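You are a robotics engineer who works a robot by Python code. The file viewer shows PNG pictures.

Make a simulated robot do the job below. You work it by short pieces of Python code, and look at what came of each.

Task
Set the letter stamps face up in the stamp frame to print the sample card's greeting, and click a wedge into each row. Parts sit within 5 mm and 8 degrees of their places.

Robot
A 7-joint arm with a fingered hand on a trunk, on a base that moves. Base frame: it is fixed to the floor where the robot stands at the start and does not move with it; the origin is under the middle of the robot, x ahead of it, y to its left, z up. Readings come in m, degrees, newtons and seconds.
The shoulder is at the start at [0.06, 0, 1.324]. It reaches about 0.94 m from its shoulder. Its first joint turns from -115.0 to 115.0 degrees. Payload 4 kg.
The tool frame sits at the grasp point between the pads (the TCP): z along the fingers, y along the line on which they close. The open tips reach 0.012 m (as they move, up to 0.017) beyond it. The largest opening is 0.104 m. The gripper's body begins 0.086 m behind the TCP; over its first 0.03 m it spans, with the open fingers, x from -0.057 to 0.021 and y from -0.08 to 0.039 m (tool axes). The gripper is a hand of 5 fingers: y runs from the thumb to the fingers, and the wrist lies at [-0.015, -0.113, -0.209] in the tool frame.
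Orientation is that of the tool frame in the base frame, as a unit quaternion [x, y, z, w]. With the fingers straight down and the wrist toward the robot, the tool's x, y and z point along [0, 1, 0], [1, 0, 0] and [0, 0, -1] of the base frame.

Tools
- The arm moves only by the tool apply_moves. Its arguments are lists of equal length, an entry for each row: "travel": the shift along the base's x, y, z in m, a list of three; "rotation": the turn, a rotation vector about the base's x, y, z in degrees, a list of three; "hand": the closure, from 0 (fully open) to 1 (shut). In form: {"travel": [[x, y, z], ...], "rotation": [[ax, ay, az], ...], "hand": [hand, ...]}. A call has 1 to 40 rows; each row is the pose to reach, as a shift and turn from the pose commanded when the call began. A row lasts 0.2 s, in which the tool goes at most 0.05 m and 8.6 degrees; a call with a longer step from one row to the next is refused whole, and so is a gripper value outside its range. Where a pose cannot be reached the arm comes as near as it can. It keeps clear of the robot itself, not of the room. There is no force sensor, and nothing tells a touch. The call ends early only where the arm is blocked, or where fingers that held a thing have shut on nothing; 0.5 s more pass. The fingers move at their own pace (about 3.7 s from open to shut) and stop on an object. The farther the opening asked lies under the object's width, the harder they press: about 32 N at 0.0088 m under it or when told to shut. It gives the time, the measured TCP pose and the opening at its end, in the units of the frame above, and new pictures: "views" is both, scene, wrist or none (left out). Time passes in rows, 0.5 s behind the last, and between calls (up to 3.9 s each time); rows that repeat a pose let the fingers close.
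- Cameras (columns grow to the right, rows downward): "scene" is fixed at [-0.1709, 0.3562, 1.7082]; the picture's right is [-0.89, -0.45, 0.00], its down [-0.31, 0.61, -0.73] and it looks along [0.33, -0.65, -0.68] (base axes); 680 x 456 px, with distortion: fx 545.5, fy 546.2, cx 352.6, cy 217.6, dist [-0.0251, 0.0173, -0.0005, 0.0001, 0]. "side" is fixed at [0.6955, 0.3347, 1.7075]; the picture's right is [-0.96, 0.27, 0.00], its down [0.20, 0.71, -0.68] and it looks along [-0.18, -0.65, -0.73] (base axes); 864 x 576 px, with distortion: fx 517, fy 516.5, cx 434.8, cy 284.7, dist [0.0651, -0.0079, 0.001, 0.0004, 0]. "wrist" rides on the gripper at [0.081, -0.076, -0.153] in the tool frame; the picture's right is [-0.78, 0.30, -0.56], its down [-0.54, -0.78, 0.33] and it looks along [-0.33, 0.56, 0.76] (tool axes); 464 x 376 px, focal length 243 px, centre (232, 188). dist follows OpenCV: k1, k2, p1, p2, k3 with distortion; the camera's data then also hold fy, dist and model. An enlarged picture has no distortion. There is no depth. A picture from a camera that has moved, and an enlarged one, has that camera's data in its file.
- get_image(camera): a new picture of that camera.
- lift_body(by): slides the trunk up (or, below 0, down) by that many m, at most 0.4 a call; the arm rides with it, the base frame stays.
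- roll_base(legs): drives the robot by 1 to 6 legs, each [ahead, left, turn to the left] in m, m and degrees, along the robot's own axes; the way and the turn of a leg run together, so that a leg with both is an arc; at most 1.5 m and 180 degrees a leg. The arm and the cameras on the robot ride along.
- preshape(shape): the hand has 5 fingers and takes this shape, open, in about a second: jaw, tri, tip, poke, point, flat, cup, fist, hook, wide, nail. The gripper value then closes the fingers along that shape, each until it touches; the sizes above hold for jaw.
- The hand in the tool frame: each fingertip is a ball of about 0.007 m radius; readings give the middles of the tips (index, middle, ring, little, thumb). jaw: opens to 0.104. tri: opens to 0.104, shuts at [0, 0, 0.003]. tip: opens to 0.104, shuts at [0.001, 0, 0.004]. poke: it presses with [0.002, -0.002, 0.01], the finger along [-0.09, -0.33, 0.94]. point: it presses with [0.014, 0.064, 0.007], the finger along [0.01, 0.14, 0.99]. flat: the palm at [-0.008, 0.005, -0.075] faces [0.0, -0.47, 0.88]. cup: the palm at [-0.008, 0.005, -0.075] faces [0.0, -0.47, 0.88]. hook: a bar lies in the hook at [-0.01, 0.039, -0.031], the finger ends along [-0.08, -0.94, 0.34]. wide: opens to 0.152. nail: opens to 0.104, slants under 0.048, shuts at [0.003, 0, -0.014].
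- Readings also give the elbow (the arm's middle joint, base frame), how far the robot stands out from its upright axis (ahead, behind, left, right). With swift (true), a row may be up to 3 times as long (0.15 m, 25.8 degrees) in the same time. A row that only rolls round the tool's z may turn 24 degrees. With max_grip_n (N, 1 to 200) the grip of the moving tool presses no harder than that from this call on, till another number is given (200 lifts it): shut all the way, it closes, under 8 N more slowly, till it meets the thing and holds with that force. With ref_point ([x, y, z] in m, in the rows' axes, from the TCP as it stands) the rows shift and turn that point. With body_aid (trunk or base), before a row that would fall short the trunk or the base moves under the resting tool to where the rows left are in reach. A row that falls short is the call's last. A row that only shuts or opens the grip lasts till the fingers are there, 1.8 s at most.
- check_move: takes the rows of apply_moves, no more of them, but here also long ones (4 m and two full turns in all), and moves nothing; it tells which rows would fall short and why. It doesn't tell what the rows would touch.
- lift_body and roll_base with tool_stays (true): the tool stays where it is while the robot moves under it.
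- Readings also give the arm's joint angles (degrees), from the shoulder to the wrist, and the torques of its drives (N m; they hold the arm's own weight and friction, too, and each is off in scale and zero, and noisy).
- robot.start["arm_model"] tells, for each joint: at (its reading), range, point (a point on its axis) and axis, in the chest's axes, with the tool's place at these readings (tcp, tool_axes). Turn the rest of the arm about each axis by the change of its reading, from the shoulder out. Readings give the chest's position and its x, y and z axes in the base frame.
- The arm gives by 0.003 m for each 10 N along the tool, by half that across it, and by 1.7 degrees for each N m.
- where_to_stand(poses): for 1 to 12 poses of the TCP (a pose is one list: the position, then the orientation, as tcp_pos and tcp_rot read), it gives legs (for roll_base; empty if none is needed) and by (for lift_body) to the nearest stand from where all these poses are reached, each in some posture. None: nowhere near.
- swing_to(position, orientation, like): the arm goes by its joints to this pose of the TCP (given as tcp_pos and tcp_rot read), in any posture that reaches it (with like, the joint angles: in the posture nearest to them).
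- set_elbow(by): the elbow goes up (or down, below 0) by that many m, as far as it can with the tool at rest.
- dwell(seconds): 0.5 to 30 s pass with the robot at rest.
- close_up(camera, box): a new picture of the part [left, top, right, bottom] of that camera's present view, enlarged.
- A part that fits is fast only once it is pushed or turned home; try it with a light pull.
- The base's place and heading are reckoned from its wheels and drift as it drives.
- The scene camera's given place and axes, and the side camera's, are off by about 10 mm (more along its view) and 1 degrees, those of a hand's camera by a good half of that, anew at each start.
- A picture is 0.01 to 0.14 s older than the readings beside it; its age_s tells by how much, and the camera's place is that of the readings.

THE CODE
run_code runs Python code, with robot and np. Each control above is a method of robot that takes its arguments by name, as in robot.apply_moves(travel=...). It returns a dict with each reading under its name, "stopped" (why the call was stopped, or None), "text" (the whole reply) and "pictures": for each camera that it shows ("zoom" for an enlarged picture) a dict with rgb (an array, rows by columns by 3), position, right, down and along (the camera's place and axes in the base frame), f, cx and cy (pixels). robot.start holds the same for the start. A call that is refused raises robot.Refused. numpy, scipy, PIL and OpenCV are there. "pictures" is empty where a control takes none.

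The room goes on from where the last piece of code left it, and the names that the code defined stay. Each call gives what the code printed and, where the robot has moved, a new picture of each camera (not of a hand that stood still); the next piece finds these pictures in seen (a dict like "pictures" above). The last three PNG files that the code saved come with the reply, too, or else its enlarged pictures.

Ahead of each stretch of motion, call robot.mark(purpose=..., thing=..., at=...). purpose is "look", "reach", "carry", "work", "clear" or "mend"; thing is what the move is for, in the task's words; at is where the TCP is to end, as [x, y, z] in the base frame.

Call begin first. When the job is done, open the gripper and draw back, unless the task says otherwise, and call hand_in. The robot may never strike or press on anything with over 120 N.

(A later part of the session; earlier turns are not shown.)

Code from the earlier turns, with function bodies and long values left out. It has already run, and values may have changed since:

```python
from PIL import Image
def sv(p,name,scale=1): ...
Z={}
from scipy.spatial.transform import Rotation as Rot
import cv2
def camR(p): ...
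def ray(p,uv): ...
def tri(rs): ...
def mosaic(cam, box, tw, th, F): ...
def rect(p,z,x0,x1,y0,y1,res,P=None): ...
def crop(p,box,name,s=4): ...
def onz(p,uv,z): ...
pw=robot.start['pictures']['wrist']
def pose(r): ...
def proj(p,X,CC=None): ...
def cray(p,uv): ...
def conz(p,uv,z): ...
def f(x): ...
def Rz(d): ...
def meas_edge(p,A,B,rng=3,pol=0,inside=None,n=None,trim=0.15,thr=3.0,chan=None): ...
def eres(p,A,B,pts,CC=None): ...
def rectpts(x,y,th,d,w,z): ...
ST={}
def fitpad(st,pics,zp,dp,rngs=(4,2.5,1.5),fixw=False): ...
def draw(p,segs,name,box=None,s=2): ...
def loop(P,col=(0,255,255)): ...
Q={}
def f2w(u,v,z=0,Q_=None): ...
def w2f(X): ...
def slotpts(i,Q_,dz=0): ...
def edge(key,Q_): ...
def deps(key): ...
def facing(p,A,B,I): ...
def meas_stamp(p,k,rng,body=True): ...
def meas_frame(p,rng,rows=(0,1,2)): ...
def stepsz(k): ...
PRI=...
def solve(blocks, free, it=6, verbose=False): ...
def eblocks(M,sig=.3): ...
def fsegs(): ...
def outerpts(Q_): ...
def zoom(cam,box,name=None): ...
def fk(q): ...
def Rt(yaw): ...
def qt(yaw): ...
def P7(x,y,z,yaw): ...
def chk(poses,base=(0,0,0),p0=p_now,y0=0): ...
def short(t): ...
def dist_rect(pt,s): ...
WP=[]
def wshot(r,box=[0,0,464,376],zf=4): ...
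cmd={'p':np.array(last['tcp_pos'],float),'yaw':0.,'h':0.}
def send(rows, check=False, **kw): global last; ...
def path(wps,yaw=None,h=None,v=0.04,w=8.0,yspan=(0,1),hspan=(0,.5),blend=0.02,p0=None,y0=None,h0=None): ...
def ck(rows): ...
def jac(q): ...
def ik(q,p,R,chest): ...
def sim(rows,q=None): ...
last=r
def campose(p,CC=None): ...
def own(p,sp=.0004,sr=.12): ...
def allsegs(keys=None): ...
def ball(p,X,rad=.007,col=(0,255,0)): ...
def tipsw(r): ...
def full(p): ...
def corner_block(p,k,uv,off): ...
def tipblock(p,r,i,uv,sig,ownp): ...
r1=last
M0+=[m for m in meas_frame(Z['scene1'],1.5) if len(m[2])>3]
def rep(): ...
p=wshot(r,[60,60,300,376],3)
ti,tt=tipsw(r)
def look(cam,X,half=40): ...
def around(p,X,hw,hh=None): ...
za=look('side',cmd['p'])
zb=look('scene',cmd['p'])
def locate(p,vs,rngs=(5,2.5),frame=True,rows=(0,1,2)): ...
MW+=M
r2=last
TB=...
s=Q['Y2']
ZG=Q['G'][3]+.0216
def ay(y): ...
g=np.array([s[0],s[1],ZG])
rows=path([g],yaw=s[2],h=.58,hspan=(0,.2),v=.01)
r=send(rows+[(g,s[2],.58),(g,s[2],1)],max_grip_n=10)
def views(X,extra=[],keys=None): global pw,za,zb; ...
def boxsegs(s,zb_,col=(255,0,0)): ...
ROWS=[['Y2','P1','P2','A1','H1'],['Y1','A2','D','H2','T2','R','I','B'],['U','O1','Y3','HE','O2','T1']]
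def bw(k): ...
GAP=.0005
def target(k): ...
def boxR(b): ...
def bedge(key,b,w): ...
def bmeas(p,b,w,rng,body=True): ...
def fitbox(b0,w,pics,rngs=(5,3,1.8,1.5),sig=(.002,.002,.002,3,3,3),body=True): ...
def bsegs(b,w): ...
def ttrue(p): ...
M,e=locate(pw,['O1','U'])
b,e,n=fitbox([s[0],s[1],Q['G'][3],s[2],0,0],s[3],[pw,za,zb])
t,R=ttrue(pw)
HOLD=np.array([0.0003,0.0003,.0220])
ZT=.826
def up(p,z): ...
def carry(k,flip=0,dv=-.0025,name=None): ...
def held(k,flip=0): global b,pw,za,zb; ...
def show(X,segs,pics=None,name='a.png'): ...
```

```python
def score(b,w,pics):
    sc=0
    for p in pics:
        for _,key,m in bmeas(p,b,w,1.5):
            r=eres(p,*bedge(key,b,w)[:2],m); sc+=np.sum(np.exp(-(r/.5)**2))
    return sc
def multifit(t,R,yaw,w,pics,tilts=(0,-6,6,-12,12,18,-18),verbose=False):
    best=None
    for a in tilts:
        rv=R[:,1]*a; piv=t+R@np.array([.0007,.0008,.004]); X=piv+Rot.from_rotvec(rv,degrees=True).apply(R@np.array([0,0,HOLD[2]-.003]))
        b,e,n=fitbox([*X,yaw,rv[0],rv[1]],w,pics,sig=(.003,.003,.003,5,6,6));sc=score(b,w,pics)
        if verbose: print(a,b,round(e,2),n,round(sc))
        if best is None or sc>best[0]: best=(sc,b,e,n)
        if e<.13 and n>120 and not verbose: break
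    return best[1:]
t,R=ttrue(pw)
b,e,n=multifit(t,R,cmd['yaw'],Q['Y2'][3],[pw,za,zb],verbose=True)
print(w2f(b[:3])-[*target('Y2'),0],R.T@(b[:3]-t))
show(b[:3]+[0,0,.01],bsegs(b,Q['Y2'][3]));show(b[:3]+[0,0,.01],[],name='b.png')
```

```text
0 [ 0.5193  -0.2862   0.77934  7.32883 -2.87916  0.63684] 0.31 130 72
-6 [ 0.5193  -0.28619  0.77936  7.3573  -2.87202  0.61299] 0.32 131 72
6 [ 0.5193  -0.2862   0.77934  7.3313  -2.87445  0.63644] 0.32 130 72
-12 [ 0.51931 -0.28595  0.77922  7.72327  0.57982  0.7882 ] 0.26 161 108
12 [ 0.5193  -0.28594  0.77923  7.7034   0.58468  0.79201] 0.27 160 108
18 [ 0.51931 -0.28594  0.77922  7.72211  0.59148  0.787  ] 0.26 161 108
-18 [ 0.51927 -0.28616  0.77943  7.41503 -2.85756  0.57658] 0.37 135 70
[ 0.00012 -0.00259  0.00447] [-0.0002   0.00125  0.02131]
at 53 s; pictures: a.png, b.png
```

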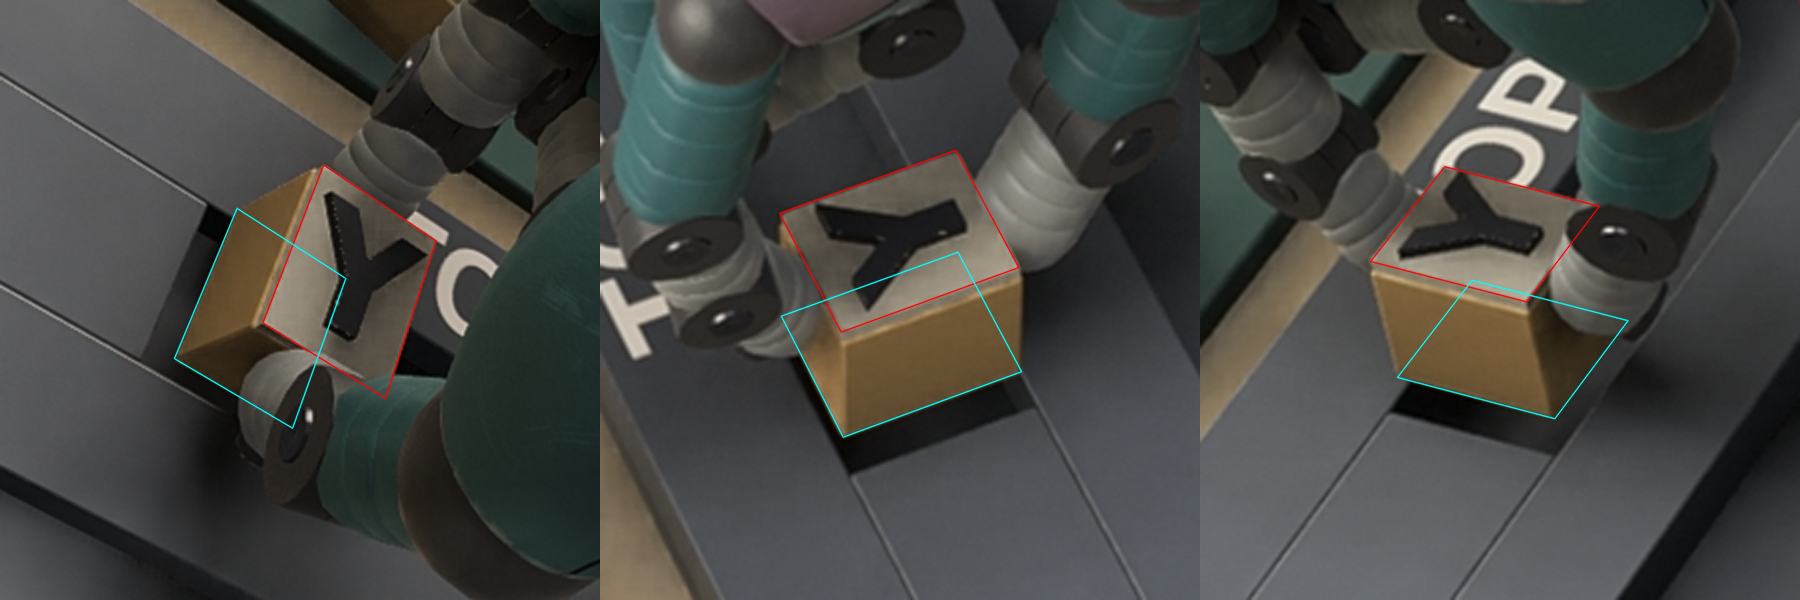

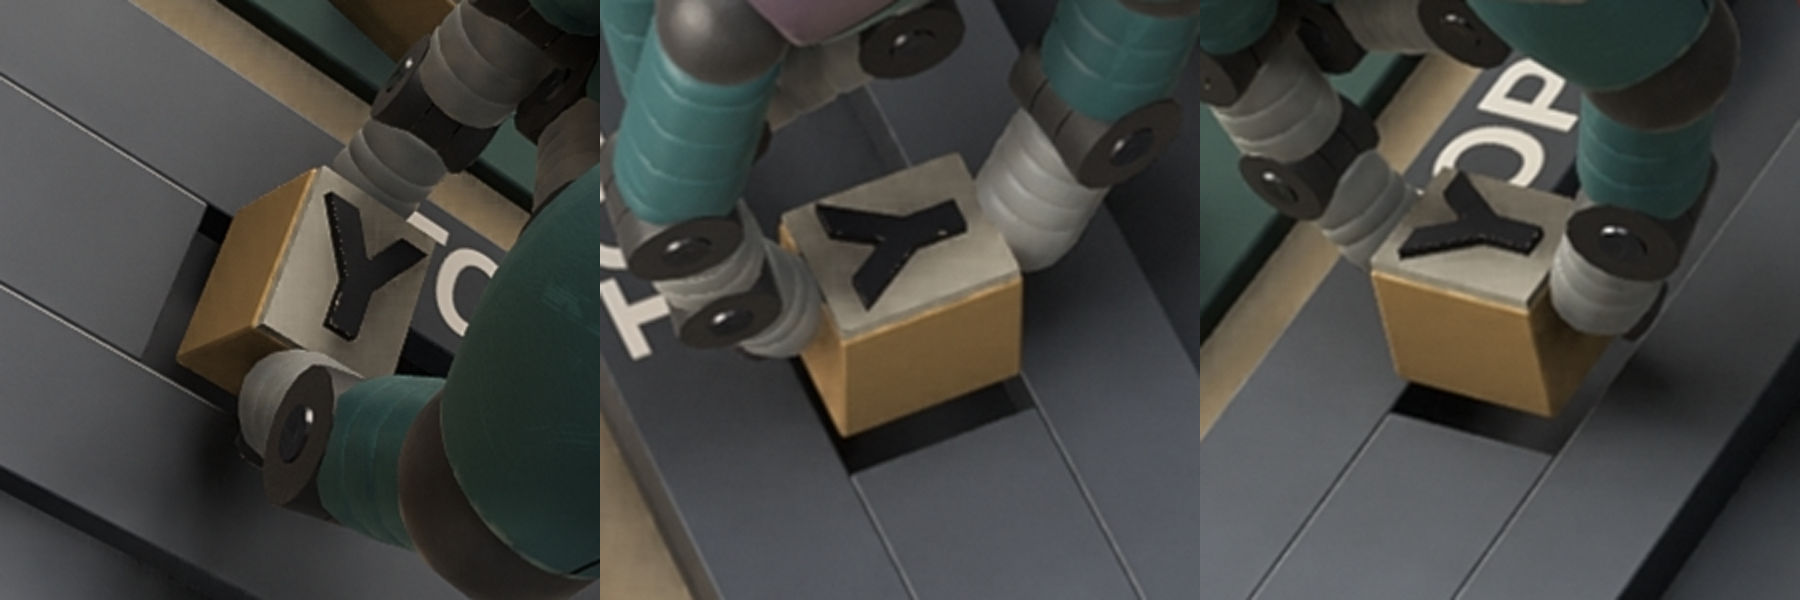

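```python
ims=[cv2.resize(q['rgb'][100:420,160:460],None,fx=2.6,fy=2.6,interpolation=cv2.INTER_CUBIC) for q in WP[-2:]]
Image.fromarray(np.hstack(ims)).save('a.png')
for p in (pw,za,zb):
    for _,key,m in bmeas(p,b,Q['Y2'][3],2):
        r_=eres(p,*bedge(key,b,Q['Y2'][3])[:2],m);print(p['cam'],key,len(m),np.round(np.median(r_),2),np.round(r_.std(),2))
```

```text
wrist ('pad', 0) 8 -0.22 0.06
wrist ('vert', 0) 7 0.48 0.23
wrist ('pad', 1) 12 -0.17 0.07
wrist ('pad', 2) 7 -0.01 0.66
wrist ('bot', 2) 6 -0.57 0.09
wrist ('pad', 3) 13 0.15 0.08
wrist ('bot', 3) 13 0.13 0.16
side ('pad', 0) 4 0.87 0.23
side ('bot', 0) 6 -0.59 0.12
side ('pad', 1) 11 0.33 0.12
side ('vert', 1) 2 0.64 0.24
side ('pad', 2) 4 -0.36 0.1
side ('pad', 3) 11 -0.49 0.06
side ('bot', 3) 11 -0.41 0.07
side ('vert', 3) 5 -0.05 0.22
scene ('pad', 0) 4 -0.46 0.06
scene ('vert', 0) 6 -0.11 0.13
scene ('pad', 1) 6 -0.23 0.56
scene ('pad', 2) 2 0.41 0.03
scene ('bot', 2) 6 0.19 0.11
scene ('pad', 3) 8 0.08 0.07
scene ('bot', 3) 9 -0.17 0.1
at 53 s; pictures: a.png
```

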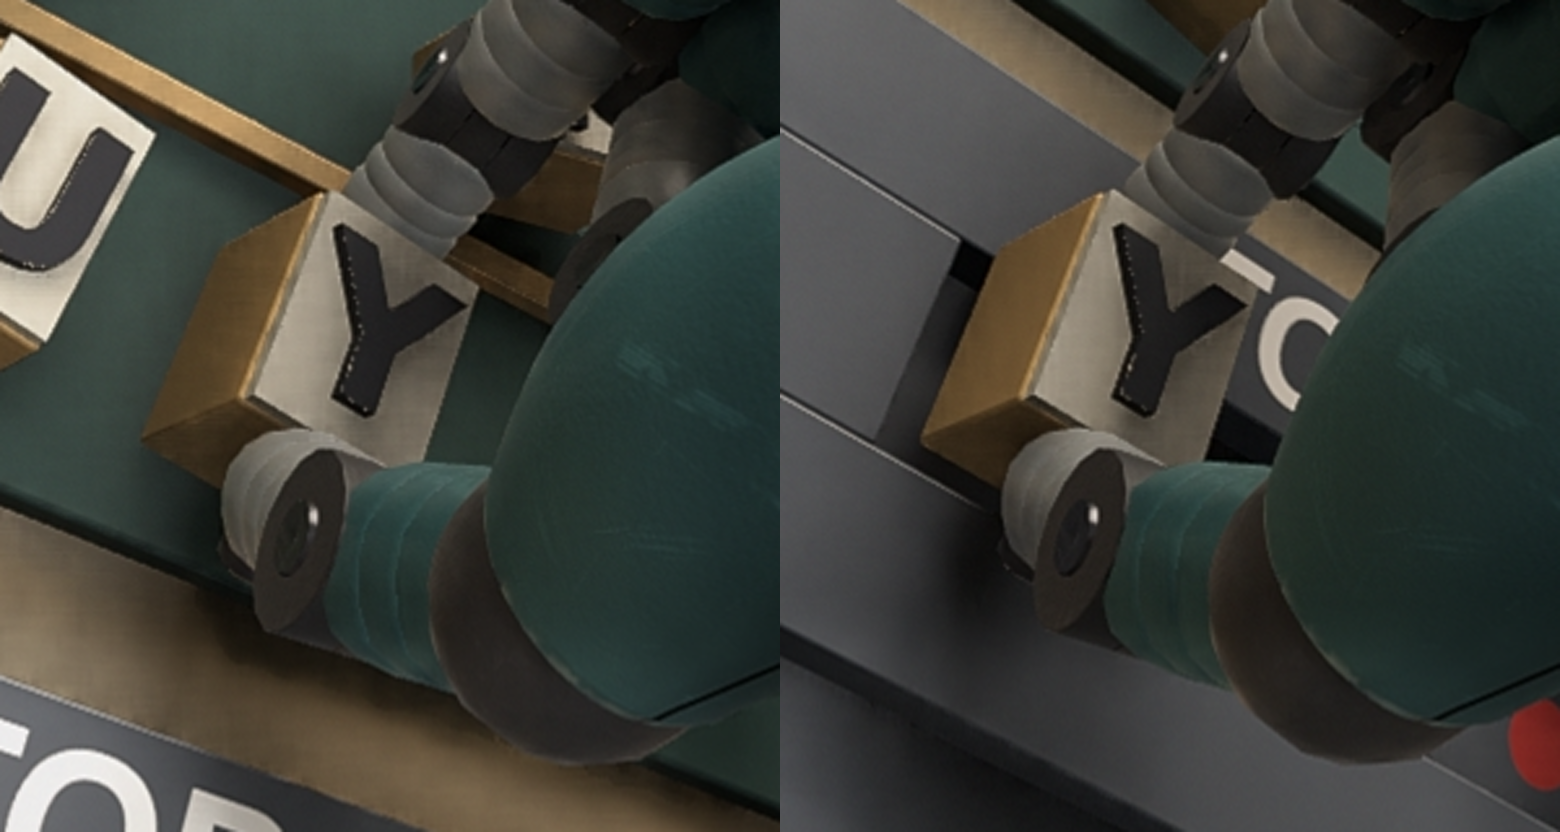

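```python
for q in [Z['wrist0']]+WP:
    t,R=q['tcp'];print(R.T@(q['position']-t)*1000,Rot.from_matrix(R.T@camR(q)).as_rotvec(degrees=True),q['age_s'])
r=robot.get_image(camera='wrist');print(r.keys(),r['text']);print(r['pictures']['wrist']['position'],pw['position'],seen['wrist']['position'])
r=robot.close_up(camera='wrist',box=[150,150,280,300]);print(r.keys(),r['pictures']['zoom']['position'])
```

```text
[  81.9171   -76.4171  -153.37635] [-38.61737  38.70306 143.49248] 0.04
[  82.23037  -75.28537 -153.5775 ] [-38.59457  38.47767 143.8159 ] 0.039
[  81.42738  -77.63432 -153.75153] [-38.65684  38.47699 143.65332] 0.031
[  80.20715  -76.15683 -152.28684] [-38.31565  38.56983 143.68212] 0.033
[  81.15202  -77.32007 -151.78276] [-38.43194  38.64051 143.59357] 0.046
[  81.00615  -76.84893 -153.98109] [-38.64558  38.4133  143.61799] 0.039
dict_keys(['stopped', 'text', 'taken', 'pictures']) taken
[ 0.4309 -0.2153  0.9544] [ 0.4309 -0.2153  0.9544] [ 0.4309 -0.2153  0.9544]
dict_keys(['stopped', 'text', '2.51 times; it has an f, cx and cy of its own', 'pictures']) [ 0.4309 -0.2153  0.9544]
at 53 s; pictures: 191_zoom.png
```

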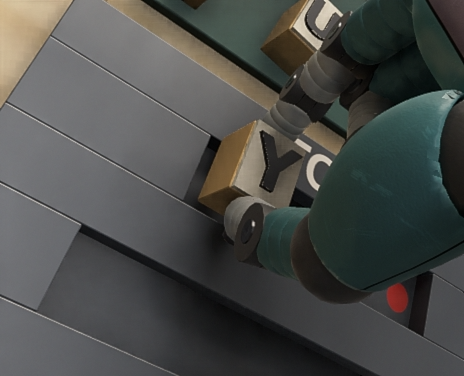

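```python
AW=[Z['wrist0']]+WP
TM=np.mean([q['tcp'][1].T@(q['position']-q['tcp'][0]) for q in AW],0); RM=Rot.from_matrix([q['tcp'][1].T@camR(q) for q in AW]).mean().as_matrix()
def fuse(q):
    t,R=q['tcp']; R2=camR(q)@RM.T; Rf=Rot.from_matrix([R,R2]).mean().as_matrix(); t2=q['position']-Rf@TM
    q['raw']=(t,R,t2,R2); tf=(t+t2)/2
    q['tcp']=(tf,Rf); q['position']=tf+Rf@TM; q['_R']=Rf@RM
for q in AW: fuse(q)
def wshot(r,box=[0,0,464,376],zf=4):
    p=mosaic('wrist',box,464/zf,376/zf,242.7*zf); p['tcp']=pose(r); p['tips']=np.array(r['fingertips']); p['cmd']=(cmd['p'].copy(),cmd['yaw']); fuse(p); WP.append(p); return p
# rebuild tip blocks on fused poses
for blk in TB:
    cl=dict(zip(blk[0].__code__.co_freevars,blk[0].__closure__)); q=[w for w in WP if w['own']==cl['n'].cell_contents][0]
    cl['t'].cell_contents=q['tcp'][0]; cl['R'].cell_contents=q['tcp'][1]
MW+=locate(WP[3],['O1','U'],rngs=(8,4,2))[0]+locate(WP[4],[],rngs=(8,4,2))[0]
e,sd=solve(eblocks(M0)+eblocks(MW,.5)+TB,list(Q),it=4);rep()
for q in WP[1:]:
    t,R=ttrue(q);c=q['cmd'];print('true-cmd',np.round((t-c[0])*1000,2),np.round(Rot.from_matrix(R@Rt(c[1]).T).as_rotvec(degrees=True),2),'read-cmd',np.round((q['raw'][0]-c[0])*1000,1),'pic-cmd',np.round((q['raw'][2]-c[0])*1000,1))
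t,R=ttrue(pw)
b,e,n=multifit(t,R,cmd['yaw'],Q['Y2'][3],[pw,za,zb])
print(w2f(b[:3])-[*target('Y2'),0],b[3]-Q['FP'][2],b[4:],R.T@(b[:3]-t),e,n)
```

```text
G [0.78939 0.0252  0.00049 0.76609] 
FP [ 0.4768  -0.33762  8.17087  0.77426] [0.00041 0.00051 0.06359 0.00064]
FD [ 0.02743  0.04911  0.11758  0.17141  0.14253  0.0853  -0.07772  0.22955  0.00964  0.00845] 
side [-0.00094 -0.00295 -0.00781  0.00947  0.00778 -0.00346] 
scene [-0.00508  0.00941 -0.00955  0.0114   0.01314 -0.00246] 
wrist [ 0.00252  0.00726 -0.00972 -0.01609  0.00066  0.004  ] [0.00034 0.00042 0.00073 0.0011  0.00097 0.00121]
own0 [ 0.00034 -0.00211  0.00077 -0.00067  0.00057 -0.00095] 
own1 [ 0.00026  0.00016 -0.00001  0.00033 -0.00099  0.00058] 
own2 [-0.00033  0.00001 -0.00098 -0.00058  0.00053 -0.00117] 
own3 [ 0.00024  0.00007 -0.00015  0.00078  0.00051  0.00067] 
own4 [-0.00015  0.00005  0.00027 -0.00023  0.00041 -0.00097] 
own5 [-0.00009 -0.00094  0.00031  0.00039  0.00011 -0.00026] 
true-cmd [ 0.15 -0.53 -0.05] [0.   0.29 0.06] read-cmd [ 1.  -0.5  0.6] pic-cmd [-0.1 -0.6  1.3]
true-cmd [-0.18 -0.   -0.59] [-0.04  0.37  0.12] read-cmd [-0.7  0.4  0. ] pic-cmd [-0.2 -0.5 -0.9]
true-cmd [-0.46 -0.06  0.4 ] [-0.14  0.33  0.05] read-cmd [-0.  -0.1  0.8] pic-cmd [-0.6 -0.1 -0.6]
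true-cmd [-1.05  0.02  1.4 ] [-0.21  0.19 -0.05] read-cmd [-0.8  1.2  0.6] pic-cmd [-1.1  0.7  1.5]
[ 0.00013 -0.00258  0.00449] -0.5052854328208722 [0.58506 0.79266] [0.00017 0.00135 0.0224 ] 0.26162157598523705 161
at 53 s; pictures: none, as the robot has not moved
```

```python
def insert(k,dz=.0003):
    u,v=target(k); l=w2f(b[:3]); Rf=Rz(Q['FP'][2]); tl=np.radians((Rf.T@np.r_[b[4:],0])[:2])
    du=u-l[0]-tl[1]*.004; dv=v-l[1]-max(0,-tl[0]*.02); dy=Q['FP'][2]-b[3]
    assert abs(du)<.004 and abs(dv)<.006 and abs(dy)<6 and np.abs(tl).max()<.09,(du,dv,dy,tl)
    p0=cmd['p'];y=cmd['yaw']+dy;zf=-l[2]-Q['FD'][8]+dz
    st=[(du,min(dv,0),min(0,-l[2]+.0025)),(du,min(dv,0),-l[2]),(du,dv*.3,-l[2]-.004),(du,dv*.8,zf+.002),(du,dv,zf)]
    if abs(du)>.0007 or abs(dy)>1.5: st.insert(1,(du,min(dv,0),min(0,-l[2]+.0015)))
    return send([(p0+Rf@np.array(d),y,cmd['h']) for d in st])
def held(k,flip=0,seated=False):
    global za,zb,pw,b,INH
    pw=wshot(last,[130,140,290,350],3);own(pw,.0006,.12)
    t,R=pw['tcp']; X=t+R@HOLD
    za=look('side',X);zb=look('scene',X)
    M,e=locate(pw,[],rngs=(7,4,2));pw['M']=M
    t,R=ttrue(pw);u,v=target(k)
    if seated: b,e2,n=fitbox([*(t+R@INH[0]),cmd['yaw']+INH[1],*INH[2]],Q[k][3],[pw,za,zb],rngs=(3,2,1.5),body=False,sig=(.001,.001,.001,2,2,2))
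    else:
        b,e2,n=multifit(t,R,cmd['yaw']-flip,Q[k][3],[pw,za,zb]); INH=(R.T@(b[:3]-t),b[3]-cmd['yaw'],b[4:].copy())
    l=w2f(b[:3]);tl=Rz(-Q['FP'][2])@np.r_[b[4:],0]
    print(k,'own',np.round(Q[pw['own']]*1000,1),round(e,2),'fit',round(e2,2),n,'| bottom-target mm',np.round((l-[u,v,0])*1000,2),'yaw',round(b[3]-Q['FP'][2],2),'tilt u,v',np.round(tl[:2],2),'| in hand',np.round(R.T@(b[:3]-t)*1000,1),'true-cmd',np.round((t-cmd['p'])*1000,1))
    show(X+[0,0,.008],bsegs(b,Q[k][3])+fsegs())
INH=(R.T@(b[:3]-t),b[3]-cmd['yaw'],b[4:].copy())
insert('Y2');held('Y2',seated=True)
```

```text
t 54.5 tcp [ 0.5186 -0.2845  0.7867] err mm [ 0.2 -0.8  0.8] rot err [-0.16 -0.01 -0.12] open 0.0241 tips [0.0004 0.0173 0.0034] [ 0.0008 -0.0186  0.0031] q [-2.9, 92.2, 1.3, 113.8, -2.6, -63.1, -4.2] 
Y2 own [-0.6 -0.3  0.4 -0.4 -1.4 -1. ] 0.42 fit 0.13 98 | bottom-target mm [ 0.47 -1.01 -9.15] yaw -0.03 tilt u,v [0.41 0.15] | in hand [ 0.1  0.8 21.9] true-cmd [ 0.1 -0.8  1.1]
at 55 s; pictures: scene, wrist, side, a.png
```

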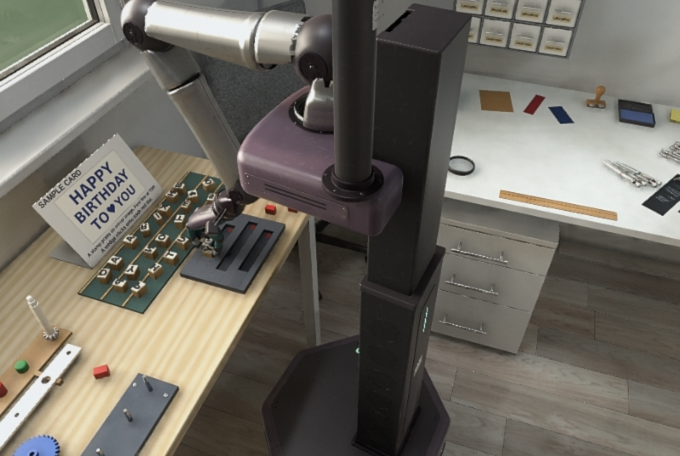

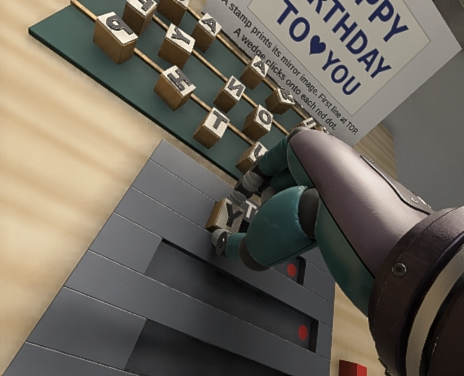

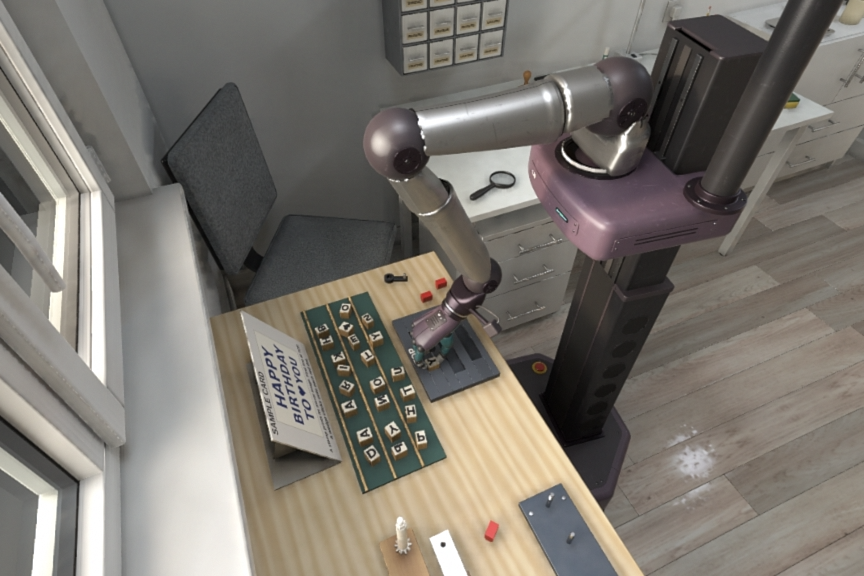

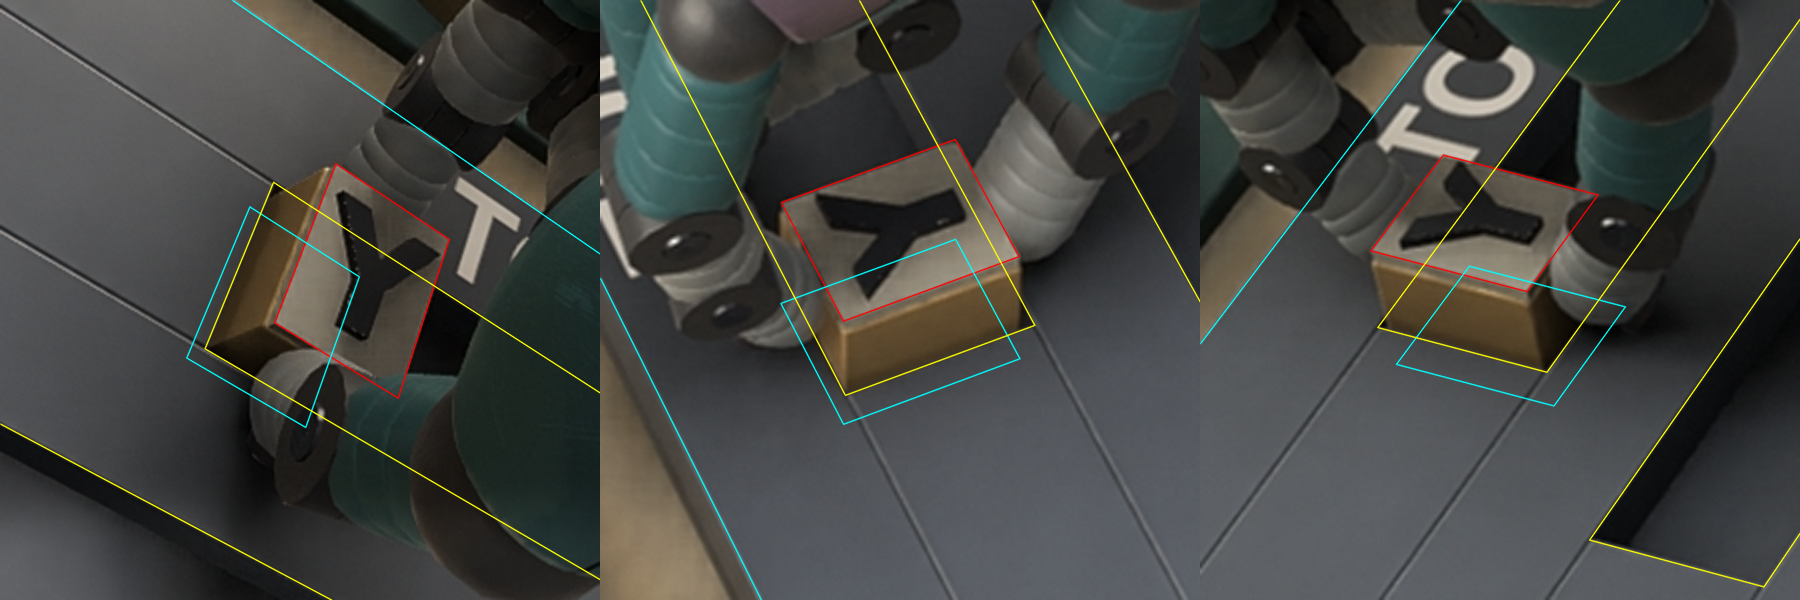

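```python
t,R=ttrue(pw);X=pw['tcp'][0]+pw['tcp'][1]@HOLD+[0,0,.008]
def unshow(q,hw,uv): 
    bx=np.array(around(q,X,hw)).astype(int); return bx[:2]+np.array(uv)*2*hw/600
for n,a1,a2,a3 in [('index DIP',(412,72),(128,314),(73,170)),('thumb IP',(315,422),(493,136),(413,230)),('index PIP',None,(71,247),(5,55))]:
    rs=[cray(za,unshow(za,110,a2)),cray(zb,unshow(zb,110,a3))]+([cray(pw,unshow(pw,150,a1))] if a1 else [])
    P,e=tri(rs);print(n,R.T@(P-t)*1000,np.round(np.array(e)*1000,1))
draw(za,[],'a.png',around(za,X,130,110),5)
```

```text
index DIP [ 7.34855 28.86359 -9.31302] [0.4 0.9 0.7]
thumb IP [  5.18422 -24.94492 -13.43198] [0.8 0.3 0.9]
index PIP [  7.11425  36.60127 -29.76926] [1. 1.]
at 55 s; pictures: a.png
```

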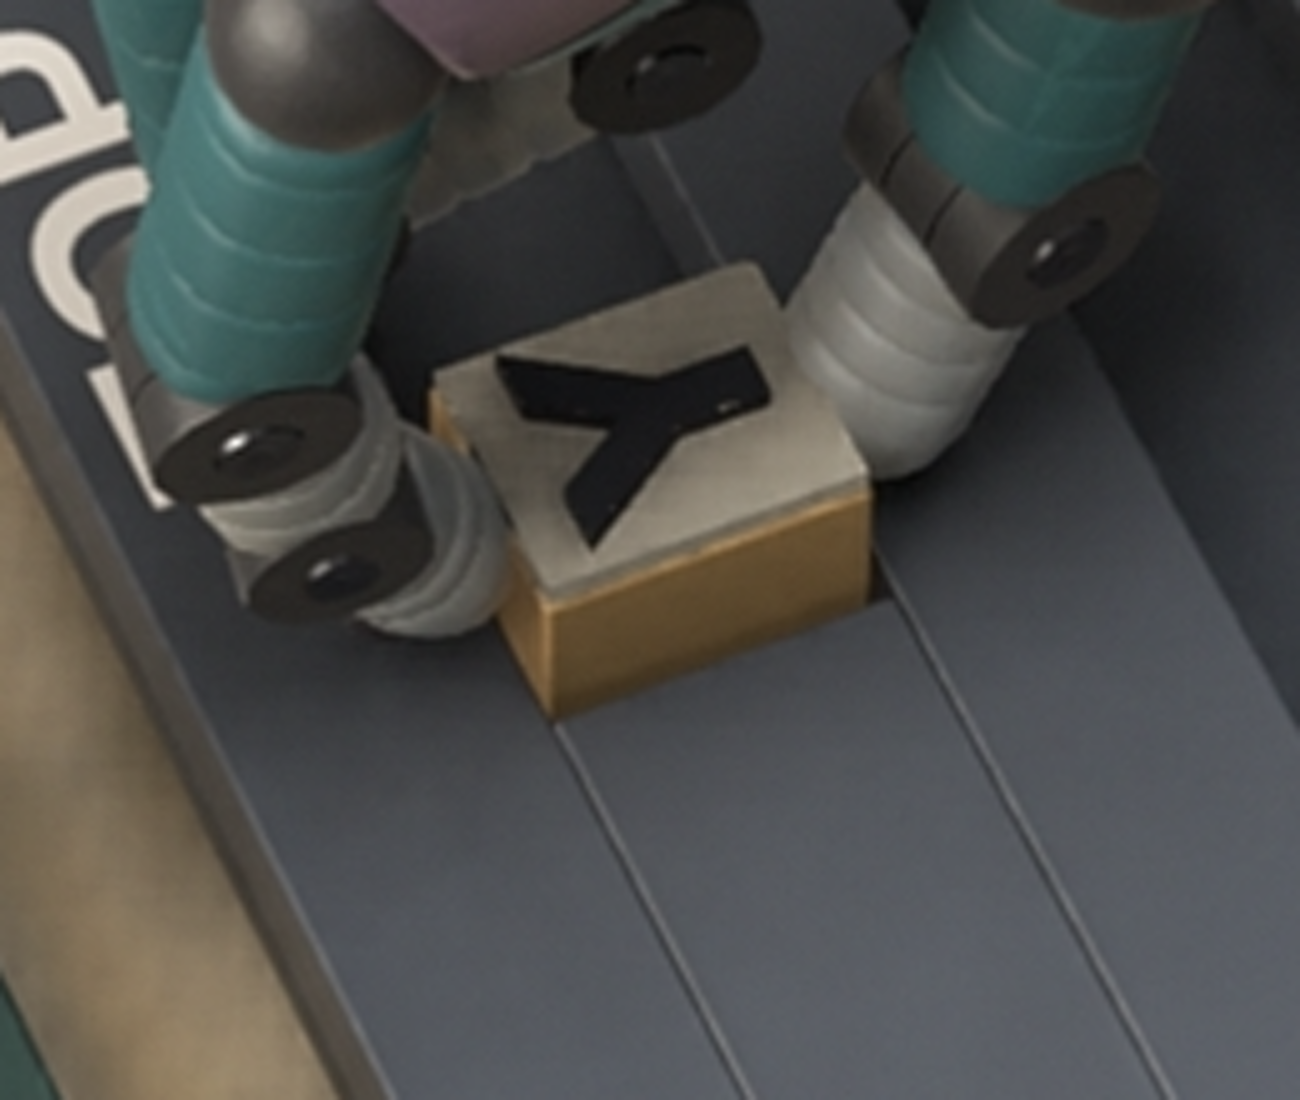

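```python
ROWS=[['Y2','P2','P1','A1','H1'],['Y1','A2','D','H2','T2','R','I','B'],['U','O1','Y3','HE','O2','T1']]
HO=.65; OFF=np.array([.0004,.0010,0])
def clear(k,yaw,others,ex=0,dx=0):
    s=Q[k];R=Rt(yaw);t=np.r_[s[:2],Q['G'][3]+.022]-R@(OFF+[dx,0,0]);res=[]
    for a,b_,rad in (([0,.0207+ex,.004],[0,.0315+ex,-.0098],.0073),([0,-.0205-ex,.003],[-.003,-.030-ex,-.0145],.008)):
        P=t+np.linspace(a,b_,12)@R.T; best=(1,'')
        for j in others:
            d=min(np.hypot(dist_rect(p[:2],Q[j]),max(0,p[2]-Q['G'][0])) for p in P)-rad
            best=min(best,(d,j))
        res.append((round(float(best[0])*1000,1),best[1]))
    return res
rem=[k for k in ST]
for row in ROWS:
    for k in row:
        rem.remove(k); y=Q[k][2]-(180 if k=='B' else 0); print(k,round(y),clear(k,y,rem),'  reversed',clear(k,y+180,rem))
```

```text
Y2 2 [(5.9, 'T1'), (24.0, 'U')]   reversed [(23.7, 'U'), (7.6, 'T1')]
P2 87 [(22.0, 'P1'), (11.1, 'H2')]   reversed [(9.9, 'H2'), (22.2, 'P1')]
P1 12 [(4.4, 'D'), (22.3, 'Y1')]   reversed [(23.9, 'Y1'), (5.9, 'D')]
A1 8 [(25.5, 'D'), (6.8, 'Y1')]   reversed [(5.6, 'Y1'), (24.5, 'D')]
H1 7 [(18.7, 'B'), (11.7, 'HE')]   reversed [(12.7, 'HE'), (19.4, 'B')]
Y1 111 [(36.2, 'H2'), (23.7, 'N')]   reversed [(22.4, 'N'), (35.8, 'H2')]
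A2 9 [(35.5, 'R'), (18.1, 'N')]   reversed [(16.2, 'N'), (36.7, 'R')]
D 111 [(95.6, 'H2'), (72.1, 'N')]   reversed [(69.4, 'N'), (94.9, 'H2')]
H2 85 [(48.6, 'T2'), (3.6, 'T2')]   reversed [(3.6, 'T2'), (49.8, 'T2')]
T2 8 [(8.0, 'N'), (34.9, 'U')]   reversed [(35.9, 'U'), (9.0, 'N')]
R 137 [(23.8, 'O1'), (21.6, 'I')]   reversed [(19.9, 'I'), (21.6, 'O1')]
I -23 [(2.8, 'K'), (19.1, 'T1')]   reversed [(21.2, 'T1'), (3.1, 'K')]
B 16 [(48.6, 'HE'), (13.3, 'HE')]   reversed [(11.4, 'HE'), (49.4, 'HE')]
U -1 [(4.2, 'O1'), (50.0, 'O1')]   reversed [(48.7, 'O1'), (4.0, 'O1')]
O1 14 [(24.7, 'N'), (30.8, 'N')]   reversed [(30.0, 'N'), (22.4, 'N')]
Y3 10 [(4.4, 'E'), (39.3, 'S')]   reversed [(40.6, 'S'), (5.5, 'E')]
HE 137 [(2.1, 'E'), (27.2, 'O2')]   reversed [(25.3, 'O2'), (3.2, 'E')]
O2 68 [(35.6, 'S'), (52.9, 'S')]   reversed [(51.8, 'S'), (33.1, 'S')]
T1 111 [(52.3, 'K'), (8.5, 'E')]   reversed [(7.3, 'E'), (53.4, 'K')]
at 55 s; pictures: none, as the robot has not moved
```

```python
NAME={'HE':'heart'}
def nm(k): return 'letter stamp '+NAME.get(k,k[0])
ONMAT=[k for k in ST if k!='Y2']
def gyaw(k): return Q[k][2]-(180 if k=='B' else 0)
def gpos(k): return np.r_[Q[k][:2],Q['G'][3]+.0218]-Rt(gyaw(k))@OFF
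def release(k,dv=0,dz=0):
    p=cmd['p']+Rz(Q['FP'][2])@[0,dv,dz]
    robot.mark(purpose='clear',thing=nm(k),at=[float(x) for x in p])
    rows=([(p,cmd['yaw'],cmd['h'])] if dv or dz else [])+[(p,cmd['yaw'],HO)]
    return send(rows)
def reach(k,hz=.018):
    g=gpos(k);robot.mark(purpose='reach',thing=nm(k),at=[float(x) for x in g])
    rows=path([up(cmd['p'],.826),up(g,.826),g+[0,0,hz]],yaw=gyaw(k),h=HO,yspan=(.16,.88),blend=.02)
    return send(rows)
def visible(p,keys):
    out=[];H,W=p['rgb'].shape[:2]
    for k in keys:
        U=proj(p,rectpts(*Q[k][:3],Q['G'][1],Q[k][3],Q['G'][0]))
        if (campose(p)[1][:,2]@(np.r_[Q[k][:2],.79]-campose(p)[0]))<.05: continue
        if U.min()<5 or U[:,0].max()>W-5 or U[:,1].max()>H-5: continue
        u=(U-[p['cx'],p['cy']])/p['f']*242.7+[232,188]
        hand=np.array([[222,200],[240,168],[295,122],[464,150],[464,376],[365,376],[350,290],[250,280],[208,255],[210,232],[240,228],[243,210]],np.float32)
        if any(cv2.pointPolygonTest(hand,(float(a),float(c)),False)>=0 for a,c in u): continue
        out.append(k)
    return out
def over(k):
    global pw,za,zb,CORR
    pw=wshot(last,[20,40,290,376],3);own(pw,.0006,.12);vs=visible(pw,ONMAT)
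    M,e=locate(pw,vs,rngs=(8,4,2));pw['M']=M;t,R=ttrue(pw)
    CORR=t-cmd['p']
    print(k,'sees',vs,'e',round(e,2),'own',np.round(Q[pw['own']]*1000,1),'true-cmd',np.round(CORR*1000,1))
    X=np.r_[Q[k][:2],.795];za=look('side',X);zb=look('scene',X)
    T=pw['tips'];segs=boxsegs(Q[k],Q['G'][3])
    ims=[draw(q,segs+ball(q,t+R@T[0])+ball(q,t+R@T[4]),None,around(q,X,hw),600/(2*hw)) for q,hw in((pw,150),(za,110),(zb,110))]
    Image.fromarray(np.hstack([cv2.resize(i,(600,600)) for i in ims])).save('a.png')
PL={}
def placed(keys,name='b.png',cams=('side','scene')):
    pics=[look(c,f2w(0,0,.01)) for c in cams];segs=[]
    for k in keys:
        u,v=PL.get(k,target(k))[:2]; X=f2w(u,v,-Q['FD'][8])
        best=None
        for dv in (0,-.0015,.0015):
            bb,e,n=fitbox([*f2w(u,v+dv,-Q['FD'][8]),Q['FP'][2],0,0],Q[k][3],pics,rngs=(3.5,2,1.5),body=False,sig=(.002,.002,.0005,3,1,1));sc=score(bb,Q[k][3],pics)
            if best is None or sc>best[0]: best=(sc,bb,e,n)
        sc,bb,e,n=best;l=w2f(bb[:3]);PL[k]=l
        print(' ',k,'off mm',np.round((l-[*target(k),-Q['FD'][8]])*1000,1),'yaw',round(bb[3]-Q['FP'][2],1),'tilt',np.round(bb[4:],1),round(e,2),n);segs+=bsegs(bb,Q[k][3])[:4]
    ims=[draw(q,segs,None,around(q,f2w(0,0,.01),290,215),1.5) for q in pics]
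    Image.fromarray(np.hstack([cv2.resize(i,(870,645)) for i in ims])).save(name)
release('Y2',dv=.001);reach('P2');over('P2');placed(['Y2'])
```

```text
t 56.2 tcp [ 0.5187 -0.2826  0.7856] err mm [ 0.5  0.1 -0.3] rot err [-0.09  0.07 -0.12] open 0.0335 tips [0.0008 0.019  0.0023] [ 0.0016 -0.0184  0.0028] q [-3.0, 92.4, 1.5, 113.8, -2.5, -63.1, -4.3] 
t 59.6 tcp [ 0.5868 -0.1209  0.8044] err mm [-0.3  2.1 -1.5] rot err [-0.11  0.   -0.16] open 0.0384 tips [0.0005 0.0264 0.0035] [ 0.     -0.0262  0.004 ] q [-14.0, 83.6, 0.4, 88.9, -82.2, -34.8, 11.9] 
P2 sees ['H2'] e 0.43 own [ 0.5 -2.3  0.   1.5 -3.6  0.1] true-cmd [ 0.4 -0.  -1.2]
  Y2 off mm [ 0.5 -0.9  0.7] yaw -0.1 tilt [0.4 0. ] 0.16 63
at 60 s; pictures: scene, wrist, side, a.png, b.png
```

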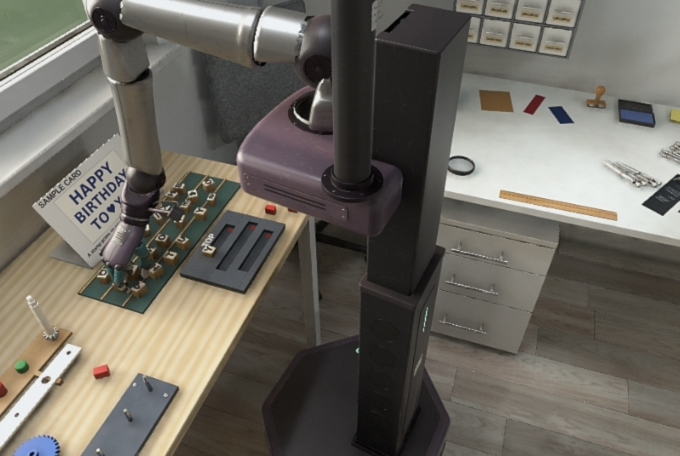

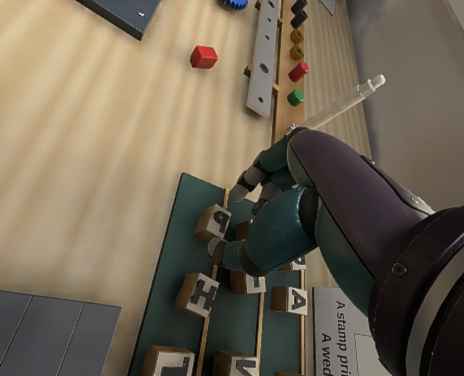

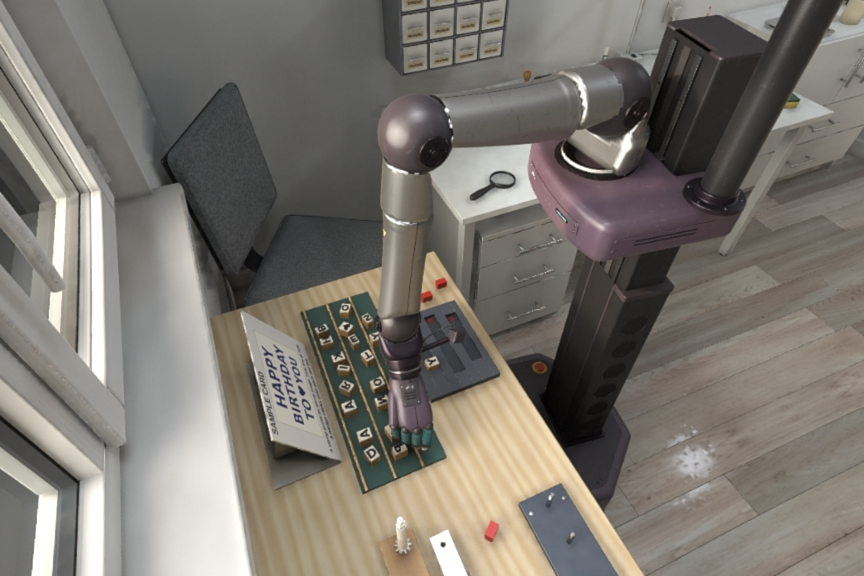

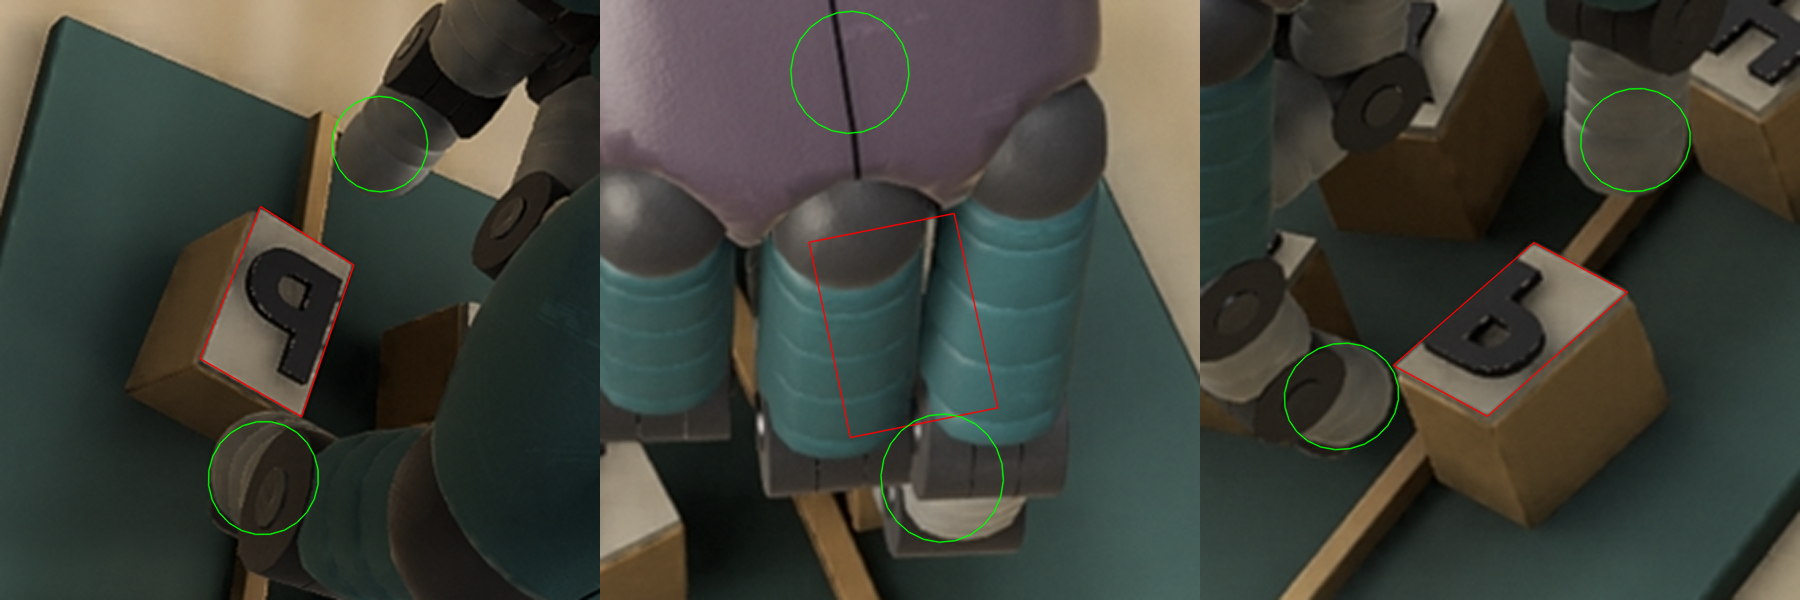

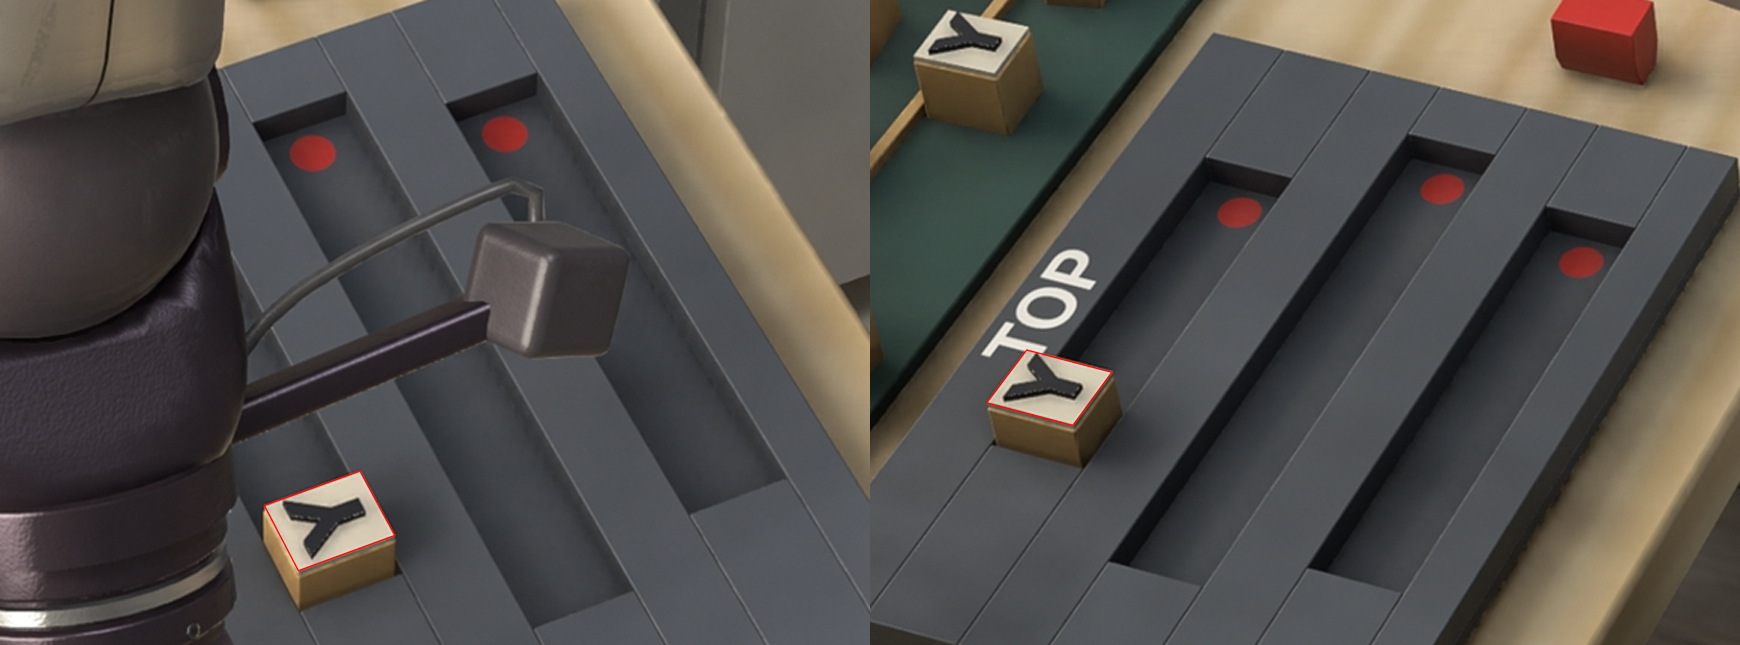

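```python
Q['FD'][8]=.0090
def meas_frame(p,rng,rows=(0,1,2)):
    out=[]
    for i in range(4):
        for r in rows:
            A,B,I=edge(('slot',r,i),Q); out.append((p,('slot',r,i),meas_edge(p,A,B,rng,1,I,thr=2.5,trim=.05 if i%2==0 else .15)))
        A,B,I=edge(('out',0,i),Q); out.append((p,('out',0,i),meas_edge(p,A,B,rng,0,I,thr=4,trim=.05,n=30)))
    return [o for o in out if len(o[2])]
def gpos(k): return np.r_[Q[k][:2],Q['G'][3]+.0230]-Rt(gyaw(k))@OFF
HOLD=np.array([.0002,.0011,.0230])
def grasp(k):
    g=gpos(k)-CORR;y=gyaw(k)
    robot.mark(purpose='reach',thing=nm(k),at=[float(x) for x in g])
    r=send(path([g],yaw=y,v=.008)+[(g,y,1)],max_grip_n=10)
    T=np.array(r['fingertips']); assert .033<T[0,1]-T[4,1]<.040,T
    if k in ONMAT: ONMAT.remove(k)
def carry(k,flip=0,dv=-.0025):
    u,v=target(k); yaw=Q['FP'][2]+flip
    row=[r for r in ROWS if k in r][0]; j=row.index(k)
    if j and row[j-1] in PL: v=min(v,PL[row[j-1]][1]-bw(row[j-1])/2-bw(k)/2-GAP)
    hov=f2w(u,v+dv,.003)-Rt(yaw)@HOLD
    robot.mark(purpose='carry',thing=nm(k),at=[float(x) for x in f2w(*target(k),.014)])
    rows=path([up(cmd['p'],.838),up(hov,.838),hov],yaw=yaw,yspan=(.2,.8),blend=.02)
    return send(rows)
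grasp('P2');carry('P2');held('P2')
```

```text
t 62.2 tcp [ 0.5868 -0.1233  0.7903] err mm [ 0.1 -0.3  0. ] rot err [-0.11  0.   -0.16] open 0.0237 tips [0.     0.0181 0.0031] [-0.0002 -0.0183  0.0023] q [-13.8, 86.0, 0.4, 86.9, -81.7, -34.9, 11.2] 
t 66.0 tcp [ 0.5212 -0.3068  0.8   ] err mm [ 0.3  0.2 -0.3] rot err [-0.01  0.16  0.1 ] open 0.0242 tips [0.     0.0181 0.0031] [ 0.0001 -0.0178  0.002 ] q [1.2, 89.7, -0.3, 116.1, -6.7, -62.5, -4.3] 
P2 own [-0.6 -0.1  0.6  0.9 -0.9 -0.1] 0.21 fit 0.24 95 | bottom-target mm [ 0.08 -3.9   2.63] yaw 0.73 tilt u,v [1.49 0.87] | in hand [ 0.3  1.4 24. ] true-cmd [-0.1 -0.6  0.6]
at 66 s; pictures: scene, wrist, side, a.png
```

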